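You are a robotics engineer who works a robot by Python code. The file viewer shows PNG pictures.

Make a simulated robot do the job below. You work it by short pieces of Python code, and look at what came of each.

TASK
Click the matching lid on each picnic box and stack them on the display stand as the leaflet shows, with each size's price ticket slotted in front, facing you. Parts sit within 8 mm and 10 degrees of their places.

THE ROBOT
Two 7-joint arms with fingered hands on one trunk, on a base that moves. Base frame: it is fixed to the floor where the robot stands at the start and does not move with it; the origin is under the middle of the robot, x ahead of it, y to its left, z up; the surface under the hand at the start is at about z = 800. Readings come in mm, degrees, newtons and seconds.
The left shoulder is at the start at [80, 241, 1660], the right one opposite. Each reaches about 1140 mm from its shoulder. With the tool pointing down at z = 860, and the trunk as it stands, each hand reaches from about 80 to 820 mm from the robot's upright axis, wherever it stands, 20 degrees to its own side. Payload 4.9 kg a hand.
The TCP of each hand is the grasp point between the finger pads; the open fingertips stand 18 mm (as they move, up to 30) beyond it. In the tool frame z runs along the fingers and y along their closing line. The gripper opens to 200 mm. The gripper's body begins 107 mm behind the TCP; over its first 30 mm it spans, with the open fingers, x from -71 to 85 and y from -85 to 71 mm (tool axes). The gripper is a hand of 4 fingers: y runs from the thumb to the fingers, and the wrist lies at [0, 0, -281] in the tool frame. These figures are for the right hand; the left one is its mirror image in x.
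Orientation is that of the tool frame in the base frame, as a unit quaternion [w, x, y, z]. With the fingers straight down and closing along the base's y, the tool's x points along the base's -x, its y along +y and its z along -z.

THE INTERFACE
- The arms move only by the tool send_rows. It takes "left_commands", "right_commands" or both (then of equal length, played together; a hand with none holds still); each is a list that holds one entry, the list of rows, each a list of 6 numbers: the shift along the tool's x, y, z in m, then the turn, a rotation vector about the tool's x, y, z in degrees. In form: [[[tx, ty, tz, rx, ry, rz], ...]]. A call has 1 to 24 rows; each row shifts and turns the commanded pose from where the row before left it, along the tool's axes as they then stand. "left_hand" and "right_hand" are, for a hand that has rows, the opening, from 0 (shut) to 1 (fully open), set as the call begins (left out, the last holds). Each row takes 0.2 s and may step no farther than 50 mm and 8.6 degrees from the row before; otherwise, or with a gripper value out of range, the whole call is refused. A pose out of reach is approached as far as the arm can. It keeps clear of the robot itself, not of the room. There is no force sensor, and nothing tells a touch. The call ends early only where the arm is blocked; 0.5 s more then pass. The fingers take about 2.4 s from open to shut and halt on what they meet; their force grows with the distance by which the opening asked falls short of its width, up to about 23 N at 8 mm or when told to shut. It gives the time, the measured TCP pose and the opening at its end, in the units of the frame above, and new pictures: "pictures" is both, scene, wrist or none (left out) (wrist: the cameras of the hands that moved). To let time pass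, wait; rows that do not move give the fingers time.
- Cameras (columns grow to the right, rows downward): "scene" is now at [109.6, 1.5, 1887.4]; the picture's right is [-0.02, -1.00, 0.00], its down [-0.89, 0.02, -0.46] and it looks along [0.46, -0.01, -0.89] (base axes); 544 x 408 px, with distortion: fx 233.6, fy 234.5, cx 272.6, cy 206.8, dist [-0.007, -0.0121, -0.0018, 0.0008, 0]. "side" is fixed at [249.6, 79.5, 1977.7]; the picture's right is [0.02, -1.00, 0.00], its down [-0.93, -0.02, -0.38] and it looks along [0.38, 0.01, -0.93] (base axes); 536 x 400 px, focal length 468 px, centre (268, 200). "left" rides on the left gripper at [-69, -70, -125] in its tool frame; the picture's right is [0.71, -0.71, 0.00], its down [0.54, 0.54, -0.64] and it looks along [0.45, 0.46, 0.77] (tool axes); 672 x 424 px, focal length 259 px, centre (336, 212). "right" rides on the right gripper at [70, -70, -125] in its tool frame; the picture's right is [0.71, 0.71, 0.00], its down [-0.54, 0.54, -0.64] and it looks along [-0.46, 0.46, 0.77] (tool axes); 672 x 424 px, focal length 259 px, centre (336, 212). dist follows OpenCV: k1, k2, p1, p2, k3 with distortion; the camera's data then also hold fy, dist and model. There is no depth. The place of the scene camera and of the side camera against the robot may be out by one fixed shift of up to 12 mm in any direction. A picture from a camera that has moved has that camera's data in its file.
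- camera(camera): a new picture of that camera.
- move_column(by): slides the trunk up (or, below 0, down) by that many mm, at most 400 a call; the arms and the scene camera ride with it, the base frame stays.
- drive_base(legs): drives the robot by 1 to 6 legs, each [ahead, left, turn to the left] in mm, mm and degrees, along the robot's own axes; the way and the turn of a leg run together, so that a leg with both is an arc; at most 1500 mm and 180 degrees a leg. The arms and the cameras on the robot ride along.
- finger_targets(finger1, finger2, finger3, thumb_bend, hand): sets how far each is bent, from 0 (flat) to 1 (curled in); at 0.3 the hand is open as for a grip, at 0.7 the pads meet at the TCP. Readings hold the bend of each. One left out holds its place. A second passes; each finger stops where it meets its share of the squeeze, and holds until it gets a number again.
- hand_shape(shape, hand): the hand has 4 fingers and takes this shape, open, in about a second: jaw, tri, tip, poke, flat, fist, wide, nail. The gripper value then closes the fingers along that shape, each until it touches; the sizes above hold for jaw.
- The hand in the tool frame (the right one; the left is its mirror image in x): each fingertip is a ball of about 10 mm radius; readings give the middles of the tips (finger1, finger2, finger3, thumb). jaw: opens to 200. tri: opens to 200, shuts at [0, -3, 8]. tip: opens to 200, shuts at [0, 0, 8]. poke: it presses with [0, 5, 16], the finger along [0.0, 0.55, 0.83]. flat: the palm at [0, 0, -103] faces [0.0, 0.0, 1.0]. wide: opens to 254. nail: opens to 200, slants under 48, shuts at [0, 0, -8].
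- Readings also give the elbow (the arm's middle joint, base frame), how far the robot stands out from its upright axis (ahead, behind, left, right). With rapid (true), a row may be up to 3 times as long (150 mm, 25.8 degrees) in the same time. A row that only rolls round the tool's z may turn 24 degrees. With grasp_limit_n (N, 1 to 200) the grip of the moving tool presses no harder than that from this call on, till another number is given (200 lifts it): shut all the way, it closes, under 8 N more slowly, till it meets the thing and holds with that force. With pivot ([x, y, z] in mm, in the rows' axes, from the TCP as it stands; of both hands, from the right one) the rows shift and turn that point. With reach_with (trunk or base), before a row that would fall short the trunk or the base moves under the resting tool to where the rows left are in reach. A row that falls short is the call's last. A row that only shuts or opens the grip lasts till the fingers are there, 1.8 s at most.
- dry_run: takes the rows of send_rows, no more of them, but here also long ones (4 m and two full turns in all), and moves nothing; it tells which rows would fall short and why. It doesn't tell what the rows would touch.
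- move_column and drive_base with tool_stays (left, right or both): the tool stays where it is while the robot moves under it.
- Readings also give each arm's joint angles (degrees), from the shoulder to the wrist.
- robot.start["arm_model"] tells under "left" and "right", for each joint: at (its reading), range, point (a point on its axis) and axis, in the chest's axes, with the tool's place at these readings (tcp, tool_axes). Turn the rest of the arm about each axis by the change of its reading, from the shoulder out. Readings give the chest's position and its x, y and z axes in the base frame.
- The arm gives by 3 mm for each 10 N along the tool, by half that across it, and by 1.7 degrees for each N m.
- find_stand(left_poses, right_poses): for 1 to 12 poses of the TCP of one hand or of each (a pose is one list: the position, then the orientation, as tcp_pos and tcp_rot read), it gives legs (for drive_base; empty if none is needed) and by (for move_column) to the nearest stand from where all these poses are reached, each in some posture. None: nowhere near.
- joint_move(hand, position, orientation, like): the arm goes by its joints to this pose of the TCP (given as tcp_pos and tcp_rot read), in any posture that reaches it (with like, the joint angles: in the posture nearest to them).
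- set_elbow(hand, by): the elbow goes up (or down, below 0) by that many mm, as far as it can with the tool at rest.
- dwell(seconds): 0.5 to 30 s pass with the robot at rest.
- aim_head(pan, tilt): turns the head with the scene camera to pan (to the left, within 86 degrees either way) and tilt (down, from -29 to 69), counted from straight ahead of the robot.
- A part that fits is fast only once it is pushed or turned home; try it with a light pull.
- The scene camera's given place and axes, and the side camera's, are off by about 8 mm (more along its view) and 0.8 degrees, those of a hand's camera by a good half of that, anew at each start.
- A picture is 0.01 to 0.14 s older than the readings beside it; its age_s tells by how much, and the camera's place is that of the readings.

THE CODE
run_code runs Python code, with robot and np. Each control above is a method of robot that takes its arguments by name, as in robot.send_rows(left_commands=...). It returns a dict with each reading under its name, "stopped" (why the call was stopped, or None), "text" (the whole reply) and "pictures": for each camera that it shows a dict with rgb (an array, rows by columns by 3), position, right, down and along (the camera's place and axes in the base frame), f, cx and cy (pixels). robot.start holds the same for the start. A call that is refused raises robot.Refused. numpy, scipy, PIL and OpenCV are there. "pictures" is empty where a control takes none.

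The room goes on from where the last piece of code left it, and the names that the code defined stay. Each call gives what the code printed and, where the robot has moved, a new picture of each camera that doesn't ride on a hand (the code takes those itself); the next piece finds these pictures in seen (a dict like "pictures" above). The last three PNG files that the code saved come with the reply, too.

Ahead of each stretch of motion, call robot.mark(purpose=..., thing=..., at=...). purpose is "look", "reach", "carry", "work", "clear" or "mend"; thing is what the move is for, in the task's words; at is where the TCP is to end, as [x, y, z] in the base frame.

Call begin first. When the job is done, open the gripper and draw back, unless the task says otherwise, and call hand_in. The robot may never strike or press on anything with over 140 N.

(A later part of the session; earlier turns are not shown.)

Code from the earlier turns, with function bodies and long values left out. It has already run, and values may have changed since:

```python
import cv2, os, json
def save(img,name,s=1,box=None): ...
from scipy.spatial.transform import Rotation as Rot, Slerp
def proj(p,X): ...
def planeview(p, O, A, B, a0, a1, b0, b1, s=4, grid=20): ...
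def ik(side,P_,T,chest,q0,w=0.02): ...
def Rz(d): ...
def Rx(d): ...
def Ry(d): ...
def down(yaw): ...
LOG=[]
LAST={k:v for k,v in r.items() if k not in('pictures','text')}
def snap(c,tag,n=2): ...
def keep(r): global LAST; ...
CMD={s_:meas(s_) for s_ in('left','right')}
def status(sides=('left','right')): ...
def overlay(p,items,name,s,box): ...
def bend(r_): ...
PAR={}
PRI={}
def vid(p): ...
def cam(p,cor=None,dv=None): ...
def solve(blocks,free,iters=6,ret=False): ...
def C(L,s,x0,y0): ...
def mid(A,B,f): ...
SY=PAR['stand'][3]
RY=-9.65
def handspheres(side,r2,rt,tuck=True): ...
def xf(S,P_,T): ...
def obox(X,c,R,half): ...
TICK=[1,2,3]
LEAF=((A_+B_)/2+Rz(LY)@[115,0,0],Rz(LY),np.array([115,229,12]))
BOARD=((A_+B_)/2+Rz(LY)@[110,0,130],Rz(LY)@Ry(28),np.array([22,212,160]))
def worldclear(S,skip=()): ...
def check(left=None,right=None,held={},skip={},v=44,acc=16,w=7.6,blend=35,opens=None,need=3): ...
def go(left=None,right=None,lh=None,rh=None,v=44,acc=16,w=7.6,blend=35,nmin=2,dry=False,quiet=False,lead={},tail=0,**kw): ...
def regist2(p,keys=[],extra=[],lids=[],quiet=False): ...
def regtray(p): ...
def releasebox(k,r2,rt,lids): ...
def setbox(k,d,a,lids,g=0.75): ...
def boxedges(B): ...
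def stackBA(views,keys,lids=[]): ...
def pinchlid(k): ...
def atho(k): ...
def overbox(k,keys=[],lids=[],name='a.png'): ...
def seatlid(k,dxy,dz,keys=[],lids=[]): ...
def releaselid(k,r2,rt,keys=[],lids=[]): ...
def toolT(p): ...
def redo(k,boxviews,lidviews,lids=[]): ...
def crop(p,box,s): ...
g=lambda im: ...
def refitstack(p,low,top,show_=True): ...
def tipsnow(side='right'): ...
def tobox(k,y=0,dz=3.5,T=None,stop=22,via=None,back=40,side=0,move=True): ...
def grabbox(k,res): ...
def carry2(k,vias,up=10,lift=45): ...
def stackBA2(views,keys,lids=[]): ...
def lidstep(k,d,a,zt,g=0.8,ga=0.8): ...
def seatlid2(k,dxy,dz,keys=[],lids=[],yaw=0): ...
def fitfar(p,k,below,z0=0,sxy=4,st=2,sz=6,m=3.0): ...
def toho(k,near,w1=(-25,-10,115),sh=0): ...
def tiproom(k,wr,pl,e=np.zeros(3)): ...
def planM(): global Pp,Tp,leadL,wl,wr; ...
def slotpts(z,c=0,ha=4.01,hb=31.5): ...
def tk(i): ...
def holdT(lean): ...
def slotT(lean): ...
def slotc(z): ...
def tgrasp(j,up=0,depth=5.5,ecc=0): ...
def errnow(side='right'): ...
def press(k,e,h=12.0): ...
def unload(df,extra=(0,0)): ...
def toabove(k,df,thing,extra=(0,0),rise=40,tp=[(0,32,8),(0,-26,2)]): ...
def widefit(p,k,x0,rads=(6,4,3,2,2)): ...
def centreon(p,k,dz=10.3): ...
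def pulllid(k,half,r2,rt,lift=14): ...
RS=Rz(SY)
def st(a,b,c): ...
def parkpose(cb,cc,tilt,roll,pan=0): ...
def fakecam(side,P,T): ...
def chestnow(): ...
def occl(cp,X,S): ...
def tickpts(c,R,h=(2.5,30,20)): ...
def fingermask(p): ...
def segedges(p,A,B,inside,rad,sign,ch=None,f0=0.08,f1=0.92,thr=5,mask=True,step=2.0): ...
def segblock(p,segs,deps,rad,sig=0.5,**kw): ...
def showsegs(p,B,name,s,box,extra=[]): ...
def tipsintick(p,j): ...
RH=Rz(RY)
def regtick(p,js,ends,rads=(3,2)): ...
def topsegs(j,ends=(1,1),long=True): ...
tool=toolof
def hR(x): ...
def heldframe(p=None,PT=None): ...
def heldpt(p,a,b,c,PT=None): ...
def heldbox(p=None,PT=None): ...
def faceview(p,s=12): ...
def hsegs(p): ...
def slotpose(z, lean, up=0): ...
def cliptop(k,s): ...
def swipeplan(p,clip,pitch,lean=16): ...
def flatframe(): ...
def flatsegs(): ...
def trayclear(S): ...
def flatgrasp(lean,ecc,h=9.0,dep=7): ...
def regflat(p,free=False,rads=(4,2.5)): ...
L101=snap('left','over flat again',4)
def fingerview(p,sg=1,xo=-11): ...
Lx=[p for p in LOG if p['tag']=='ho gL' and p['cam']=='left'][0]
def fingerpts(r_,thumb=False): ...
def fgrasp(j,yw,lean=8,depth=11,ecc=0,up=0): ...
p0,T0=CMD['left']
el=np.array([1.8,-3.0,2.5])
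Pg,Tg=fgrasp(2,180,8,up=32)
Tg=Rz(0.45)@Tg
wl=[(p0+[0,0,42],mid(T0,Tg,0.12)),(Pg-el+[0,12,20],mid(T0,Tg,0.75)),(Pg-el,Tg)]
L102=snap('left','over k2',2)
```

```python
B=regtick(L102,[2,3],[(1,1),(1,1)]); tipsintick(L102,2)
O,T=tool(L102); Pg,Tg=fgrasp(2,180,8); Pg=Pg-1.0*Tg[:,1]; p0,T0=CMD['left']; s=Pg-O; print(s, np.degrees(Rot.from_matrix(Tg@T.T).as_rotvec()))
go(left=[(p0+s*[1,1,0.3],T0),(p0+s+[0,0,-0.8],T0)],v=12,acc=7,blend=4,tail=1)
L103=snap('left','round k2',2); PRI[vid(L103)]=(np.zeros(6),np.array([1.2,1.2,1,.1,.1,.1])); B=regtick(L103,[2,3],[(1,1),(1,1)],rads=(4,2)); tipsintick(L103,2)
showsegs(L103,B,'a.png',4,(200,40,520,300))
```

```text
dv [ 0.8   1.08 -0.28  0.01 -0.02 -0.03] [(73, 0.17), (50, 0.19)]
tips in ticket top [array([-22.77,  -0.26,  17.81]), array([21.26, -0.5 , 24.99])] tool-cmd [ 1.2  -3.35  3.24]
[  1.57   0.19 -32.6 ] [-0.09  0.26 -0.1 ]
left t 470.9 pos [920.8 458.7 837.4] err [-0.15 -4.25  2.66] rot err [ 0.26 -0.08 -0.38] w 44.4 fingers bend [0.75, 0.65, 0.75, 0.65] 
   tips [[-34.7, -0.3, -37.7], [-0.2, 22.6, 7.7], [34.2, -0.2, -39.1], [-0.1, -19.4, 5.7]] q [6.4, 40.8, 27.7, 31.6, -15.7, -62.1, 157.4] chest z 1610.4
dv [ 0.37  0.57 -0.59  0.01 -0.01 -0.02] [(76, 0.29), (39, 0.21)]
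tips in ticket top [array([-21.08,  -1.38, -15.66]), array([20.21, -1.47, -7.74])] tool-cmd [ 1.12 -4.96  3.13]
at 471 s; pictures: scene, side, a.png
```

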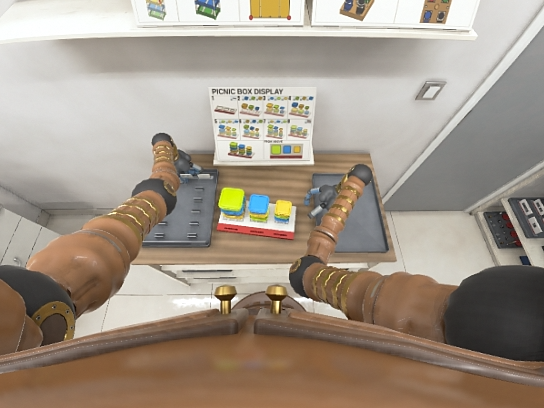

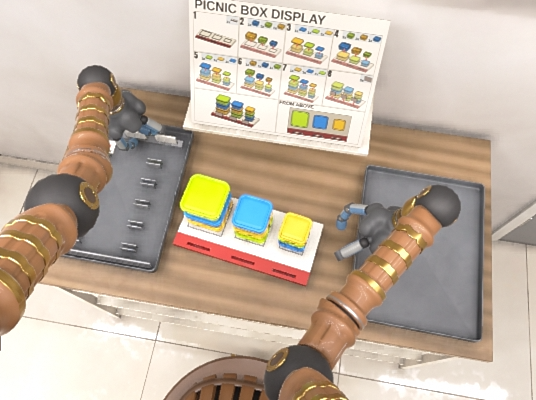

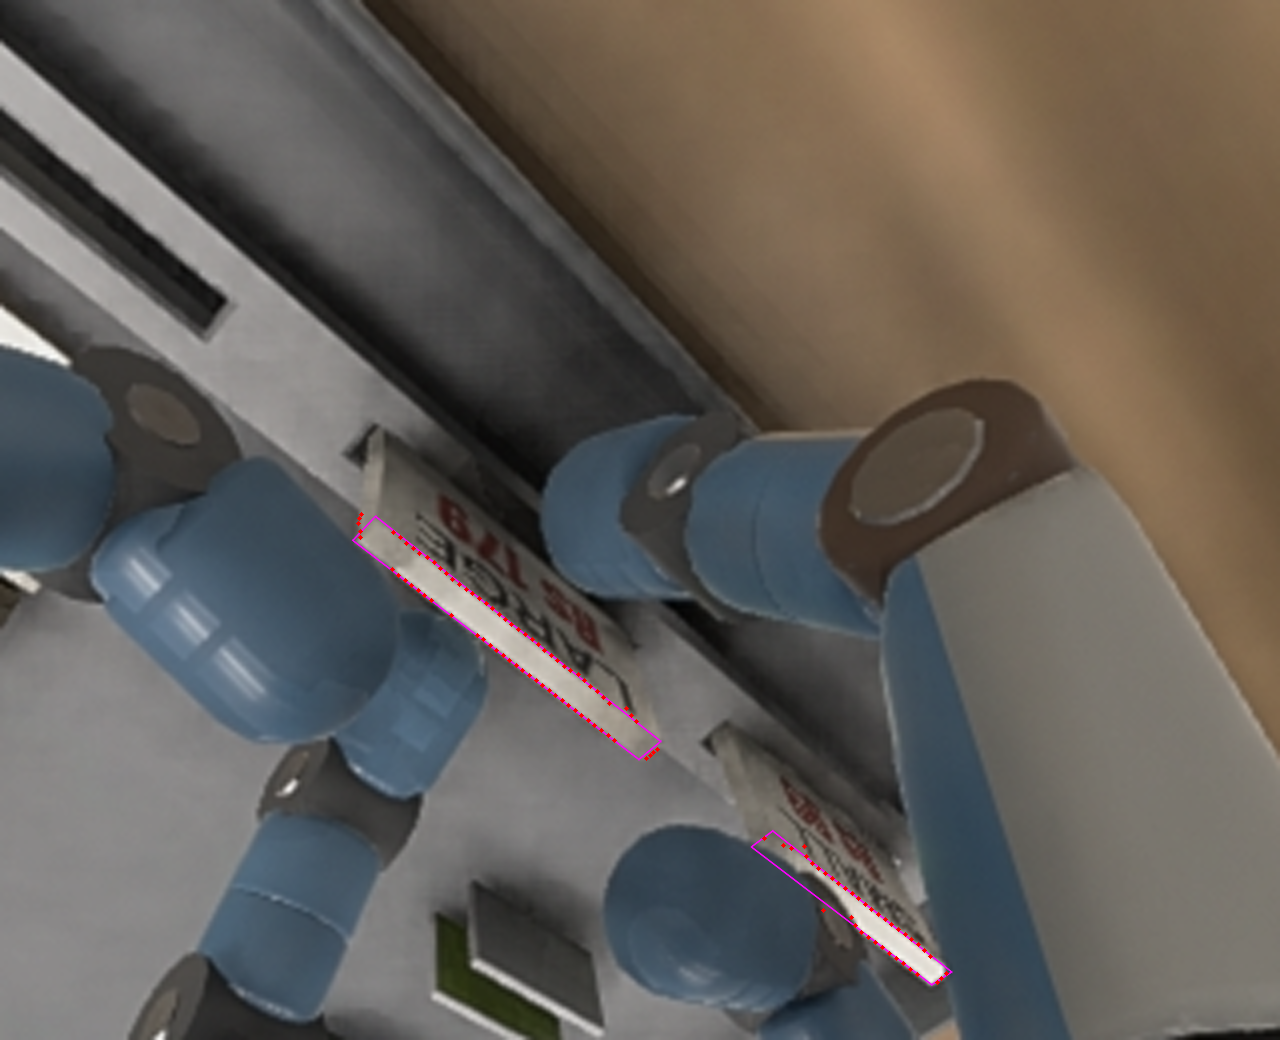

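```python
keep(robot.finger_targets(finger2=bend(8),thumb_bend=bend(11.5),hand='left')); status(['left'])
L104=snap('left','pinched k2',1)
f2,th=np.array(LAST['left_fingertips'][1]),np.array(LAST['left_fingertips'][3]); print(np.linalg.norm(f2-th))
if 19<np.linalg.norm(f2-th)<26:
    p0,T0=CMD['left']
    robot.mark(purpose='carry',thing='large price ticket',at=slotc('L').round().tolist())
    go(left=[(p0+[0,0,42],T0)],v=13,acc=5,tail=1)
    L105=snap('left','k2 lifted',2); save(L105['rgb'],'b.png',6,(240,90,440,260))
save(L104['rgb'],'a.png',6,(240,90,440,260))
```

```text
left t 472.4 pos [919.4 458.4 838.3] err [-1.55 -4.55  3.56] rot err [ 0.27  0.09 -0.38] w 41.0 fingers bend [0.75, 0.68, 0.75, 0.69] 
   tips [[-34.7, -0.3, -37.7], [-0.5, 11.7, 10.0], [34.2, -0.2, -39.1], [0.1, -9.0, 4.5]] q [6.2, 40.7, 27.7, 32.0, -15.7, -62.5, 157.5] chest z 1610.4
21.426618958669142
left t 474.6 pos [922.7 459.3 880.2] err [ 1.75 -3.65  3.46] rot err [ 0.17 -0.15 -0.38] w 38.3 fingers bend [0.75, 0.67, 0.75, 0.77] 
   tips [[-34.7, -0.3, -37.7], [1.1, 13.0, 9.6], [34.2, -0.2, -39.1], [-0.7, -3.9, 1.4]] q [3.1, 37.6, 28.4, 44.3, -14.0, -71.1, 156.3] chest z 1610.4
at 475 s; pictures: scene, side, b.png, a.png
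```

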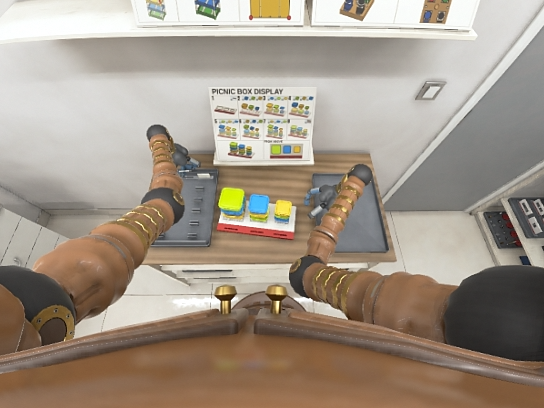

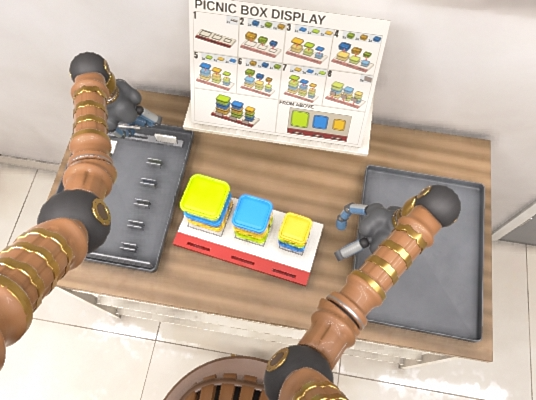

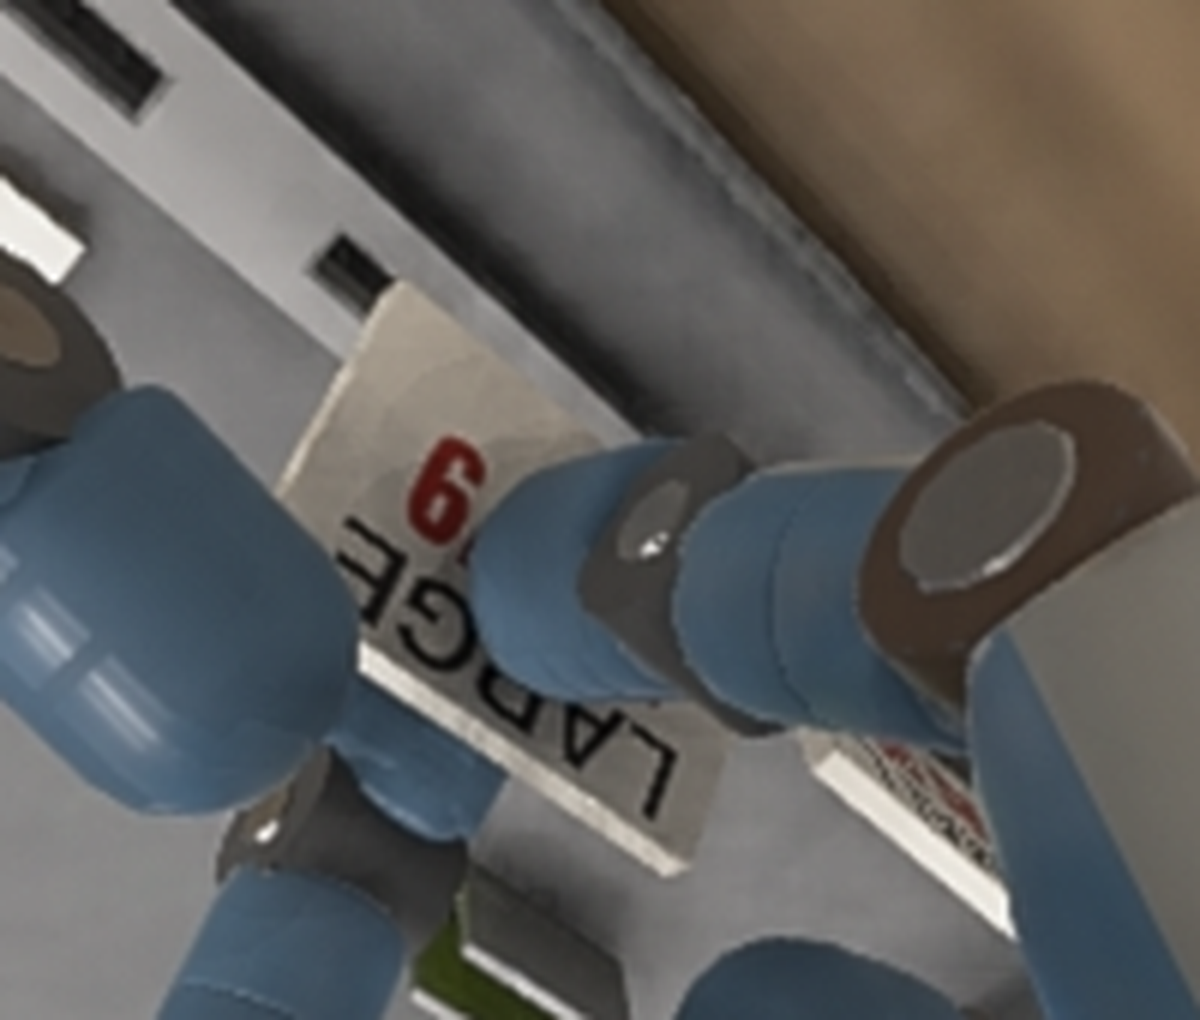

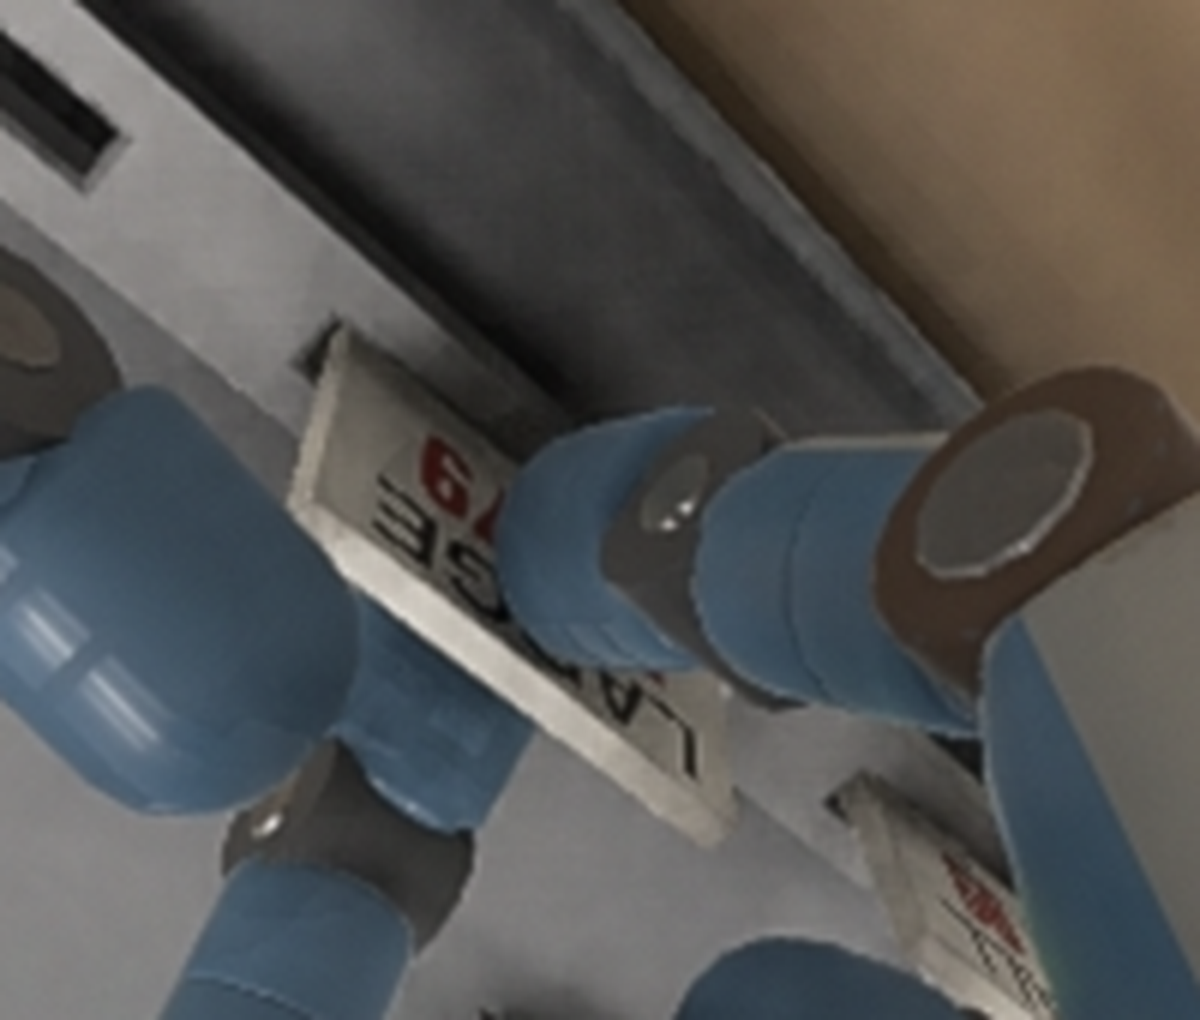

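```python
HB=np.array([[0,-1.,0],[-1,0,0],[0,0,-1]]).T
def hR(x): return Rx(x[3])@Rz(x[4])@HB@Rx(x[5])       # pitch about tool x, yaw, roll in its own plane
DEP=20.0
def fsegs(p):
    f=lambda a,b,c:heldpt(p,a,b,c)
    return [(f(1,1,1),f(1,-1,1),f(1,0,.5),1,dict(f0=.04,f1=.5,ch=(1,0,-.6))),
            (f(-1,1,1),f(-1,1,0),f(1,0,.5),1,dict(f0=.06,f1=.6)),
            (f(-1,1,0),f(-1,-1,0),f(1,0,.5),1,dict(f0=.3,f1=.95,mask=False,ch=(1,0,-.3))),
            (f(1,1,0),f(1,-1,0),f(-1,0,0),1,dict(f0=.3,f1=.95,mask=False)),
            (f(1,-1,0),f(1,-1,1),f(1,0,.5),1,dict(f0=.03,f1=.35,ch=(1,0,-.9),thr=1.5,step=1))]
PAR['h']=np.array([0,1.0,12,26,0,0.]); PRI['h']=(PAR['h'].copy(),np.array([4,4,4,15,8,8]))
pts=np.array(C([(405,281),(690,868),(668,880)],6,240,90))
def fn(): return (proj(cam(L105),[heldpt(L105,1,1,1),heldpt(L105,1,-1,0),heldpt(L105,-1,-1,0)])-pts).ravel()/0.7
solve([(fn,['h'],5)],['h'],8); print(PAR['h'],fn())
for rad in(3,2,1.5):
    b=segblock(L105,lambda:fsegs(L105),['h','tdim'],rad); sd=solve([b,(fn,['h'],2)],['h'],6)
print(PAR['h'],sd['h'],np.bincount(b[0].idx),np.median(np.abs(b[0]())))
def tipsinheld(): 
    R=hR(PAR['h']); print('tips in ticket (a,b,c from centre)',[(R.T@(np.array(LAST['left_fingertips'][i])-PAR['h'][:3])).round(1) for i in(1,3)])
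tipsinheld(); showsegs(L105,[b],'a.png',8,(265,120,385,250))
```

```text
[-0.63  1.38 13.86 25.08 -5.38 -2.4 ] [-0.04 -0.04  0.67  0.45 -0.62 -0.37]
[-0.65  1.45 13.79 26.56 -2.79  0.26] [0.17 0.21 0.43 0.5  0.93 0.55] [13 13 28 29 15] 0.23730151045922088
tips in ticket (a,b,c from centre) [array([-8.5, -1.3,  8.9]), array([10.3, -0.4,  8.7])]
at 475 s; pictures: a.png
```

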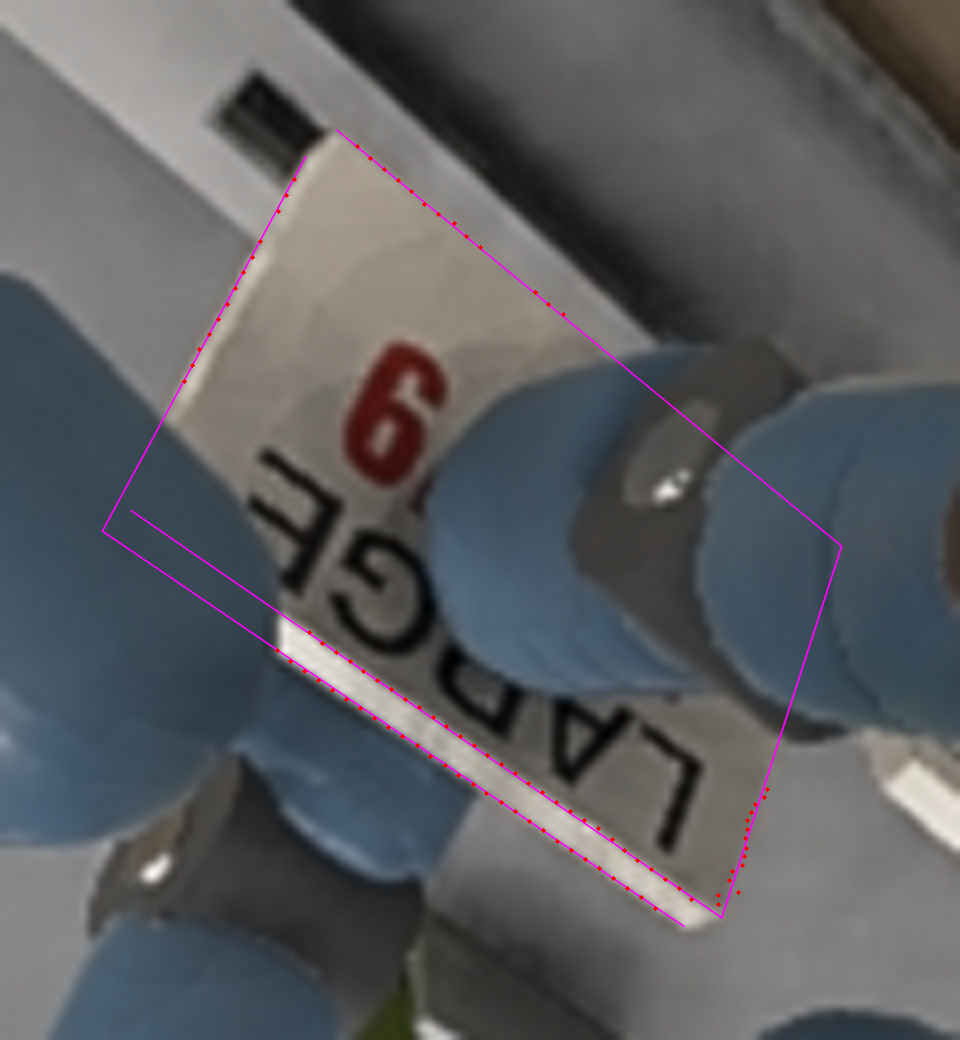

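```python
def tickpose(z,up,da=0,db=0,tilt=0):
    """tool pose with the ticket's foot 'up' over the slot's mouth; tilt>0: its top toward the robot"""
    Rt=RS@Ry(-tilt)@np.diag([-1.,-1,1]); x=PAR['h']; T=Rt@hR(x).T
    cen=slotc(z)+RS@[da,db,up]+Rt[:,2]*20
    return cen-T@x[:3],T
def heldspheres():
    x=PAR['h']; R=hR(x); return np.array([np.r_[x[:3]+R@[0,b,c],3.5] for b in(-28,-14,0,14,28) for c in(-18,0,18)])
def turnT(f,l0,l1,y0,y1): return Rz(RY+(SY-RY)*f)@Ry(-(l0+(l1-l0)*f))@down(y0+(y1-y0)*f)
TICK[:]=[3]
for up in(8,0,-8):
    for tilt in(0,3):
        P_,T_=tickpose('L',up,tilt=tilt); S=xf(handspheres('left',13,8),P_,T_); print(up,tilt,P_.round(),worldclear(S),'stand',round(float((S[:,2]-S[:,3]).min()-816.85),1))
el=np.array([1.5,-2.0,2.5])
Pe,Te=tickpose('L',14,da=-5,tilt=1.5); p0,T0=CMD['left']
wl=[(np.array([860,465,915]),turnT(0.13,8,28,180,0)),(np.array([680,455,925]),turnT(0.45,8,28,180,0)),(np.array([545,370,925]),turnT(0.78,8,28,180,0)),(Pe-el+RS@[-28,8,26],turnT(0.97,8,28,180,0)),(Pe-el,Te)]
print(check(left=wl,blend=40,held={'left':heldspheres()},opens={'left':[13,8],'right':[57,60]},w=8.2)); go(left=wl,blend=40,w=8.2,dry=True)
print(ik('left',Pe,Te,chestnow(),np.array([0,-10,0,100,0,-60,0.])))
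```

```text
8 0 [589. 262. 857.] (3.1, 'stackL') stand 18.5
8 3 [587. 263. 856.] (8.2, 'stackL') stand 17.9
0 0 [589. 262. 849.] (3.1, 'stackL') stand 10.5
0 3 [587. 263. 848.] (8.2, 'stackL') stand 9.9
-8 0 [589. 262. 841.] (3.1, 'stackL') stand 2.5
-8 3 [587. 263. 840.] (8.2, 'stackL') stand 1.9
26 rows {'left': (12.6, 'stackL', 26), 'hands': (255.5, '((72), (57))', 26), 'left load': (21.1, 'plate', 21)}
True
26 rows: in reach
(array([ -3.98, -21.26,  -3.25, 107.46,   0.26, -58.14,  -3.68]), np.float64(0.0016473113601697844))
at 475 s; pictures: scene, side
```

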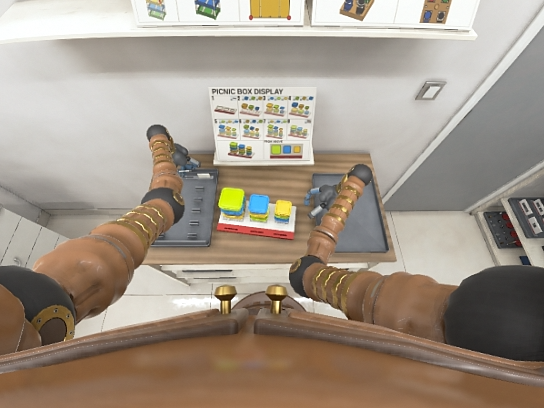

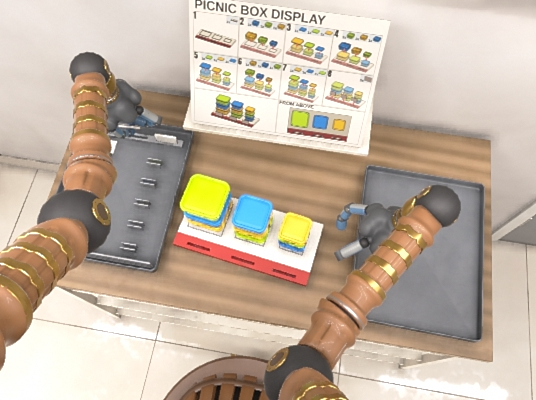

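```python
Pe,Te=tickpose('L',13,da=-4,tilt=3)
wl=[(np.array([860,465,915]),turnT(0.13,8,29.5,180,0)),(np.array([680,455,925]),turnT(0.45,8,29.5,180,0)),(np.array([545,370,922]),turnT(0.78,8,29.5,180,0)),(Pe-el+RS@[-24,10,22],mid(turnT(0.93,8,29.5,180,0),Te,0.4)),(Pe-el,Te)]
ok=check(left=wl,blend=40,held={'left':heldspheres()},opens={'left':[13,8],'right':[57,60]},w=8.45,v=47,need=10)
if ok:
    go(left=wl,blend=40,w=8.45,v=47,tail=1)
    L106=snap('left','over slot L',2); R132=snap('right','over slot L',2)
    save(L106['rgb'],'a.png',2); save(R132['rgb'],'b.png',4,(380,0,672,220))
```

```text
25 rows {'left': (14.2, 'stackL', 25), 'hands': (256.4, '((72), (57))', 25), 'left load': (18.2, 'plate', 20)}
left t 481.1 pos [582.8 265.  856.5] err [ 1.09 -0.87 -2.11] rot err [ 0.12 -0.11 -0.34] w 37.5 fingers bend [0.75, 0.67, 0.75, 0.77] 
   tips [[-34.7, -0.3, -37.7], [1.9, 13.2, 11.2], [34.2, -0.2, -39.1], [-0.5, -3.8, 1.3]] q [-30.8, -23.1, 13.2, 106.8, 0.0, -54.9, 9.3] chest z 1611.3
at 481 s; pictures: scene, side, a.png, b.png
```

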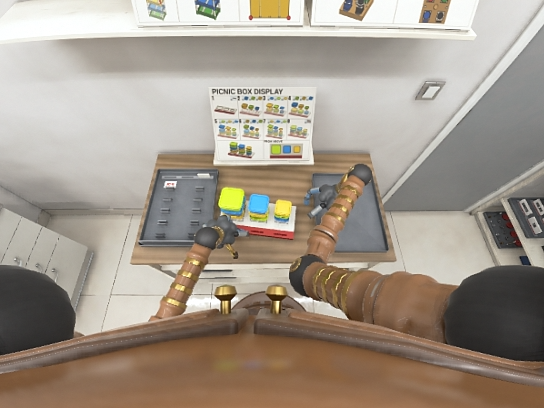

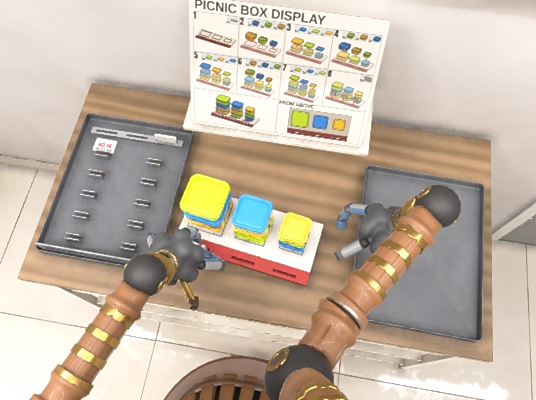

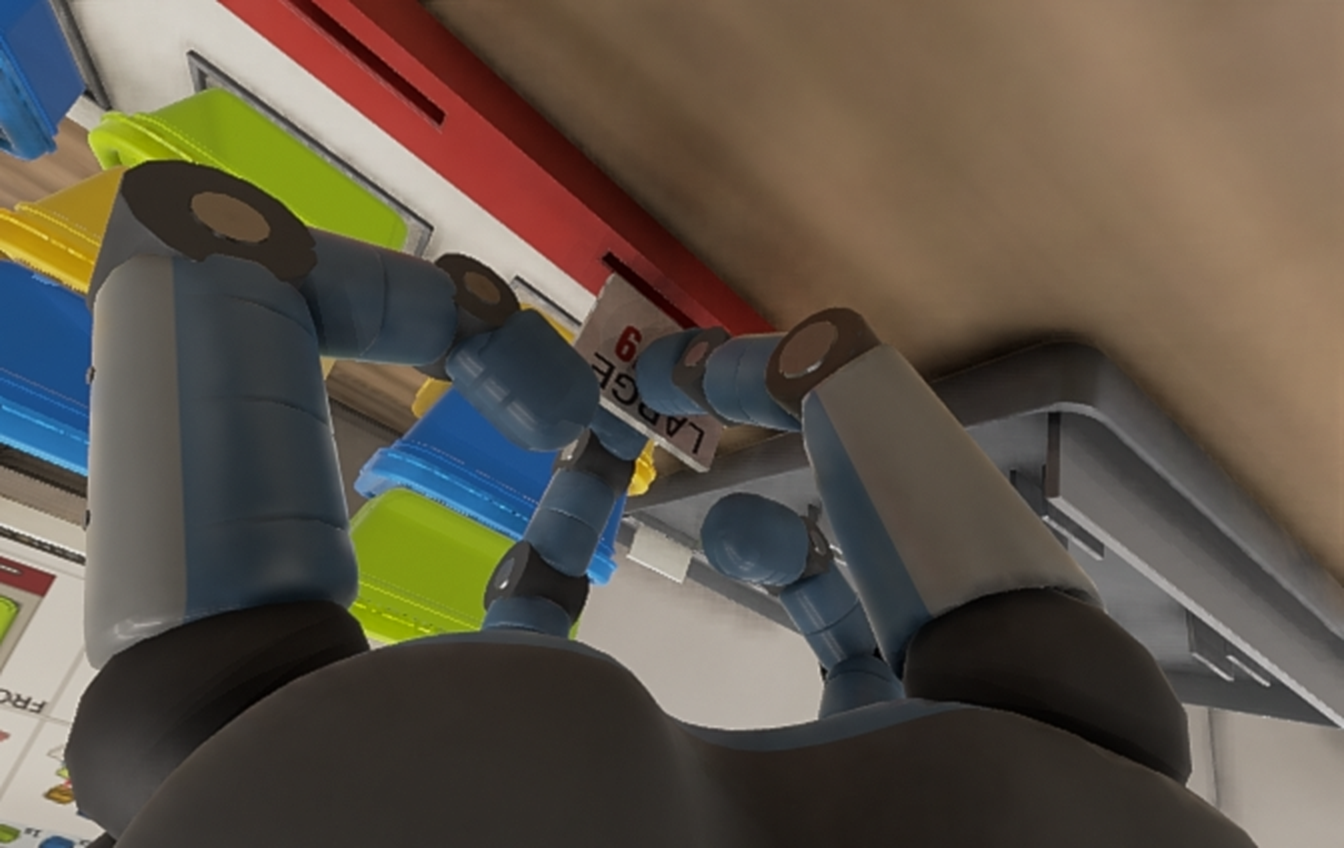

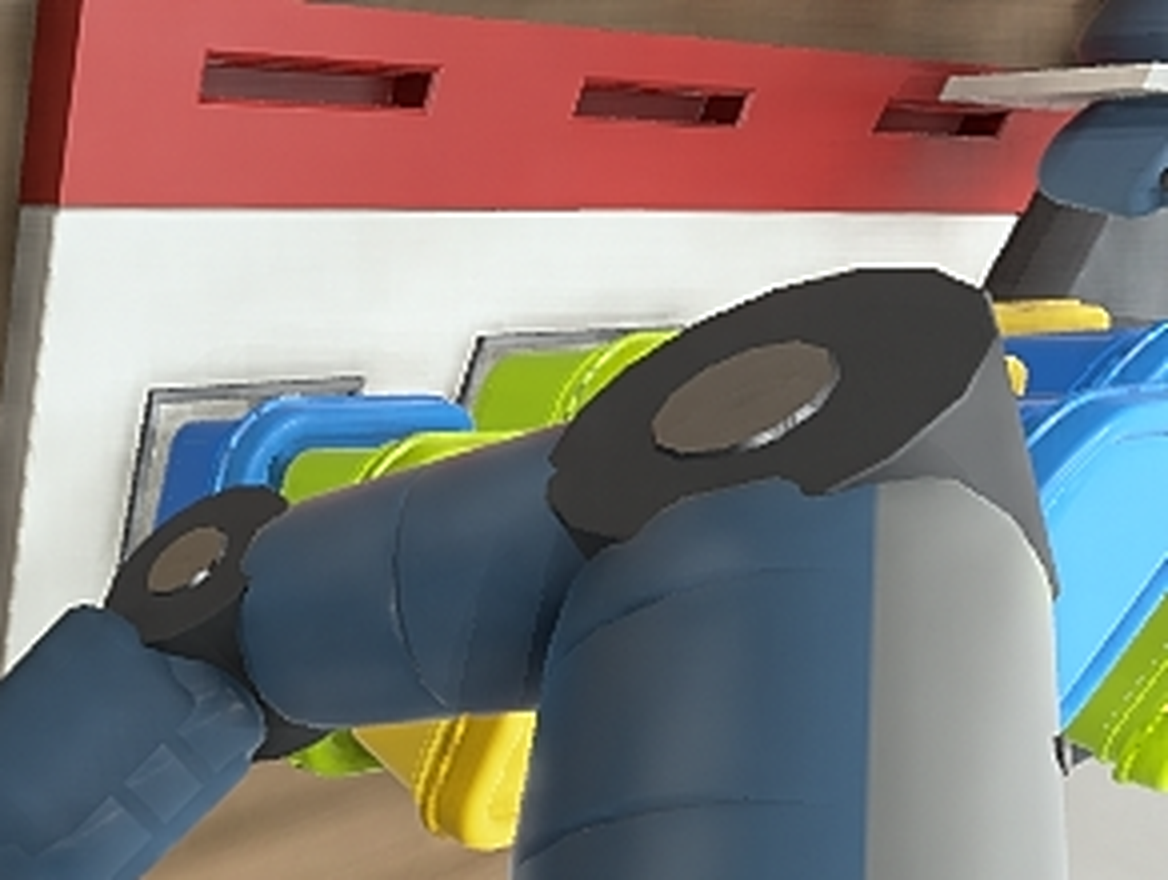

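```python
def stripsegs(p,skipz=()):
    sp=PAR['stand']; L=[]; left=p['cam']=='left'
    for z in'LMS':
        X=slotpts(z); c=slotc(z)
        if z in skipz: continue
        kw=dict(ch=(1,0,0),thr=3,step=2.5)
        if left: L+=[(X[0],X[1],c,-1,kw),(X[3],X[0],c,-1,dict(kw,f0=.25,f1=.75,step=1))]
    L.append((st(sp[5],-175,0),st(sp[5],175,0),st(0,0,0),1,dict(ch=(0,.5,.5),thr=15,step=5,f0=0,f1=1)))
    if left: L.append((st(sp[6],-175,0),st(sp[6],175,0),st(0,0,0),1,dict(ch=(1,0,0),thr=4,step=5,f0=0,f1=1)))
    return L
PRI[vid(L106)]=(np.zeros(6),np.array([1.2,1.2,1.2,.15,.15,.15]))
for rad in(3,2):
    bs=segblock(L106,lambda:stripsegs(L106),[],rad); sd=solve([bs],[vid(L106)],5)
print(PAR[vid(L106)],sd[vid(L106)],np.bincount(bs[0].idx),np.median(np.abs(bs[0]())))
H0=PAR['h'].copy(); PRI['h']=(H0.copy(),np.array([1.5,1.5,1.5,3,2,2]))
for rad in(2.5,1.5):
    b=segblock(L106,lambda:fsegs(L106),['h','tdim'],rad); sd=solve([b],['h'],6)
print(PAR['h'],sd['h'],np.bincount(b[0].idx),np.median(np.abs(b[0]())))
Br=regist2(R132,[])
def footoff(p,z):
    o,R=heldframe(p); ft=RS.T@(o-R[:,2]*40-slotc(z)); M=RS.T@R@np.diag([-1.,-1,1]); rv=np.degrees(Rot.from_matrix(M).as_rotvec())
    print('foot from slot (a,b,up)',ft.round(2),'roll,pitch(+ top away),yaw',rv.round(2)); return ft,rv
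ft,rv=footoff(L106,'L')
showsegs(L106,[bs,b],'a.png',4,(130,0,430,260),[('line',slotpts('L')),('line',slotpts('M'))])
overlay(R132,[('line',slotpts(z)) for z in'LMS']+[('hull',heldbox(L106))],'b.png',10,(570,0,672,60))
```

```text
[-1.11  0.32 -0.39 -0.03 -0.01 -0.01] [0.51 0.47 0.69 0.09 0.13 0.11] [22  3 28  0  0  0 47 47] 0.3402865874851643
[-0.98  1.29 13.23 27.86 -2.63 -0.01] [0.2  0.2  0.39 0.45 0.98 0.57] [18  7 26 29 10] 0.21705505719168627
dv [ 0.78 -0.41 -0.29 -0.04 -0.05 -0.05] +- [0.37 0.47 0.57] [(105, 0.06), (13, 0.25)]
foot from slot (a,b,up) [-6.15  1.93  9.55] roll,pitch(+ top away),yaw [ 0.32 -1.69 -0.31]
at 481 s; pictures: a.png, b.png
```

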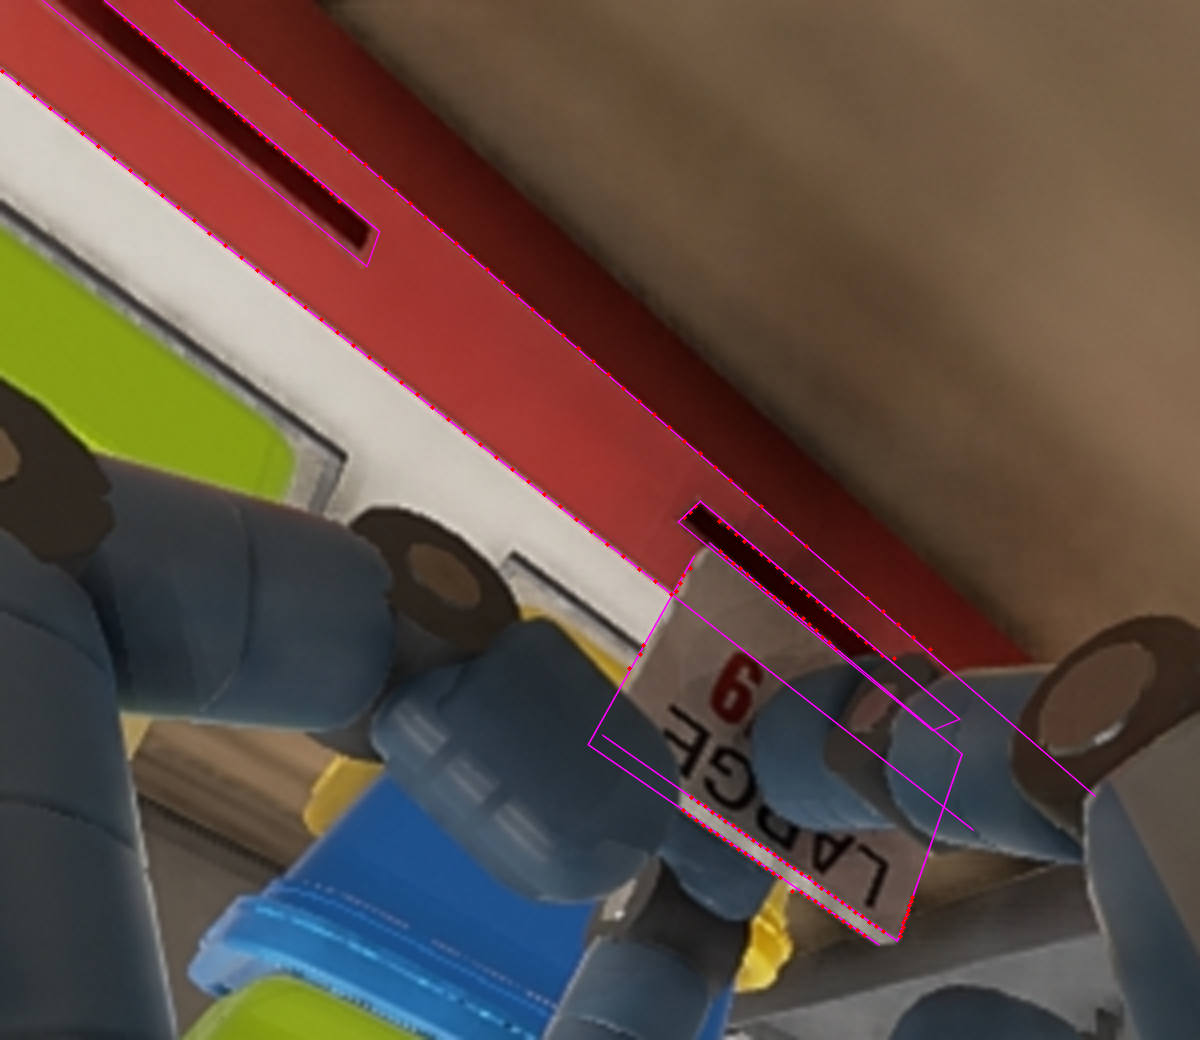

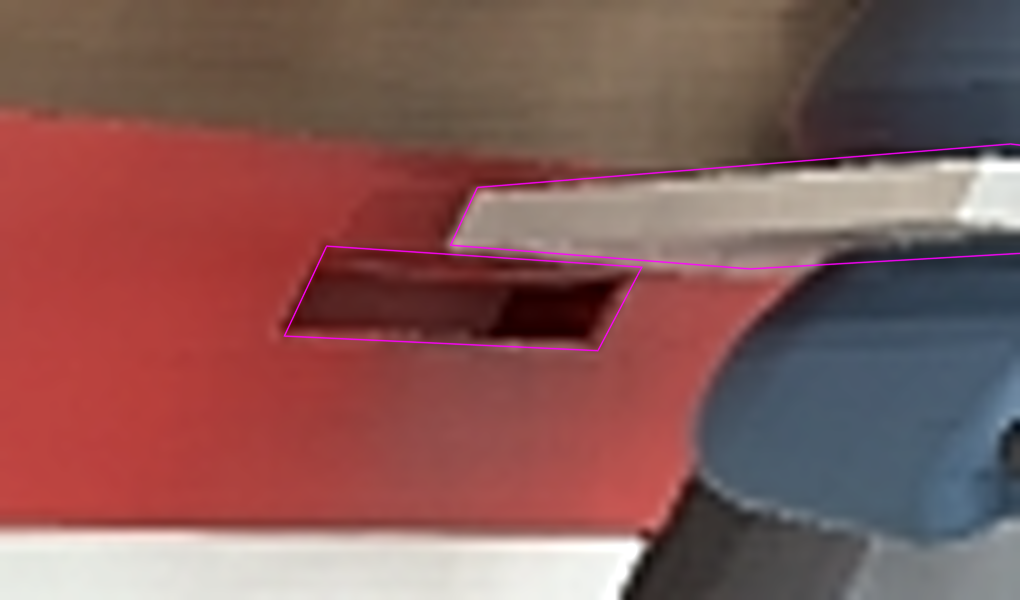

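```python
def lookslot(z,tag,show_=True,segs=None):
    segs=segs or fsegs
    pl=snap('left',tag,2); pr=snap('right',tag,2)
    PRI[vid(pl)]=(np.zeros(6),np.array([1.2,1.2,1.2,.15,.15,.15])); PRI['h']=(PAR['h'].copy(),np.array([1.,1.,1.,3,1.5,1.5]))
    for rad in(3,2):
        bs=segblock(pl,lambda:stripsegs(pl),[],rad); solve([bs],[vid(pl)],5)
    for rad in(2.5,1.5):
        b=segblock(pl,lambda:segs(pl),['h','tdim'],rad); solve([b],['h'],6)
    regist2(pr,[],quiet=True); print('h',PAR['h'],'dv',PAR[vid(pl)][:3]); ft,rv=footoff(pl,z)
    if show_:
        u=proj(cam(pl),slotc(z))[0].astype(int); showsegs(pl,[bs,b],'a.png',6,(u[0]-80,u[1]-70,u[0]+80,u[1]+90),[('line',slotpts(z))])
        u=proj(cam(pr),slotc(z))[0].astype(int); x0=min(u[0]-45,672-120); overlay(pr,[('line',slotpts(z)),('hull',heldbox(pl))],'b.png',9,(x0,max(0,u[1]-32),x0+120,max(0,u[1]-32)+64))
    return pl,pr,ft,rv
def footmove(pl,ft,rv,to,tilt=3,g=1.0):
    """command that takes the foot to 'to' (a,b,up) and squares the ticket"""
    O,T=tool(pl); o,R=heldframe(pl); F=o-R[:,2]*40; p0,T0=CMD['left']
    dR=RS@Rot.from_rotvec(np.radians(np.array([0,-tilt,0])-rv)).as_matrix()@RS.T
    return p0+g*RS@(np.array(to)-ft)+(dR-np.eye(3))@(O-F),dR@T0
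P_,T_=footmove(L106,ft,rv,(0,0,3.0)); print(P_-CMD['left'][0])
go(left=[(P_,T_)],v=6,acc=4,tail=1)
L107,R133,ft,rv=lookslot('L','at slot L')
```

```text
[ 4.67 -3.32 -6.75]
left t 482.1 pos [587.3 262.5 848.2] err [ 0.92 -0.05 -3.66] rot err [ 0.58 -0.11 -0.5 ] w 37.5 fingers bend [0.75, 0.67, 0.75, 0.77] 
   tips [[-34.7, -0.3, -37.7], [1.9, 13.2, 11.2], [34.2, -0.2, -39.1], [-0.5, -3.8, 1.3]] q [-30.7, -22.7, 12.8, 105.1, -0.8, -52.5, 9.8] chest z 1610.0
h [-0.8   1.53 13.34 27.16 -2.15  0.17] dv [-0.56  0.9  -0.41]
foot from slot (a,b,up) [0.3  1.01 2.46] roll,pitch(+ top away),yaw [ 0.23 -3.65 -0.79]
at 482 s; pictures: scene, side, a.png, b.png
```

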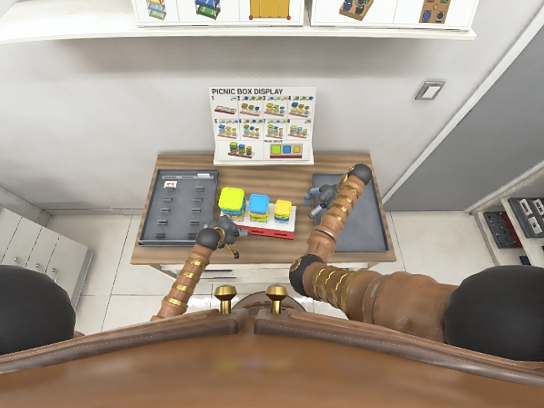

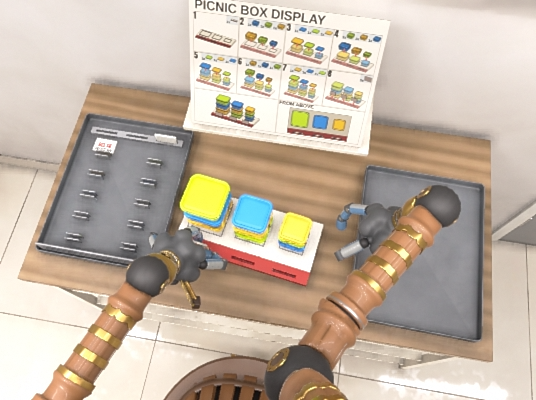

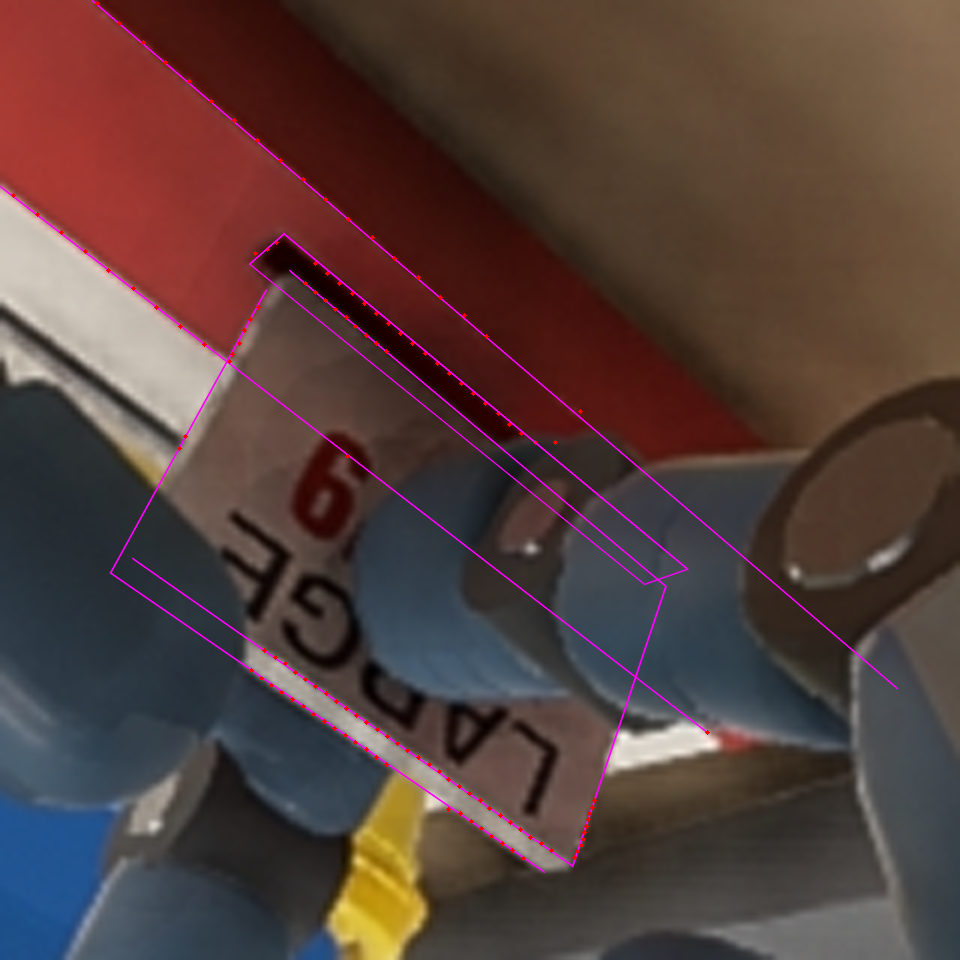

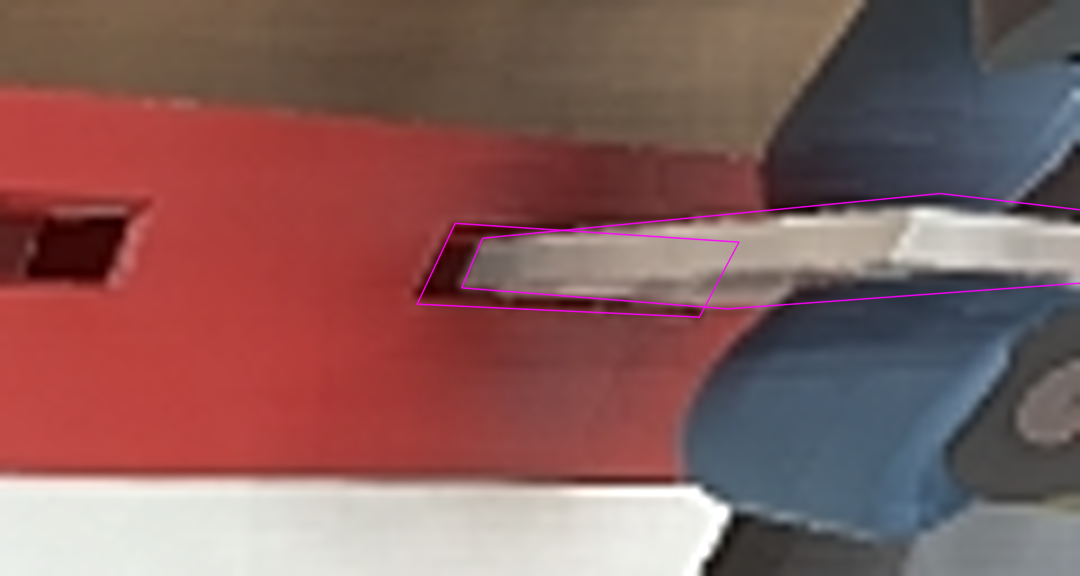

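```python
p0,T0=CMD['left']; s=RS@[-0.3,-1.2,0]; T1=Rz(0.5)@T0
go(left=[(p0+s+[0,0,-1.5],T1),(p0+s+[0,0,-10.0],T1)],v=4,acc=3,blend=1,tail=1)
L108,R134,ft,rv=lookslot('L','in slot L')
```

```text
left t 483.3 pos [586.9 260.3 841. ] err [ 1.16 -1.19 -0.86] rot err [ 0.19 -0.16 -0.24] w 37.5 fingers bend [0.75, 0.67, 0.75, 0.77] 
   tips [[-34.7, -0.3, -37.7], [0.9, 13.4, 10.9], [34.2, -0.2, -39.1], [-0.5, -3.8, 1.3]] q [-30.2, -22.4, 12.2, 103.6, -1.4, -51.0, 11.0] chest z 1610.0
h [-1.25  0.48 12.49 29.53 -0.47  0.86] dv [-0.92  1.29  0.02]
foot from slot (a,b,up) [-1.1  -0.8  -6.62] roll,pitch(+ top away),yaw [-0.67 -1.57 -1.71]
at 483 s; pictures: scene, side, a.png, b.png
```

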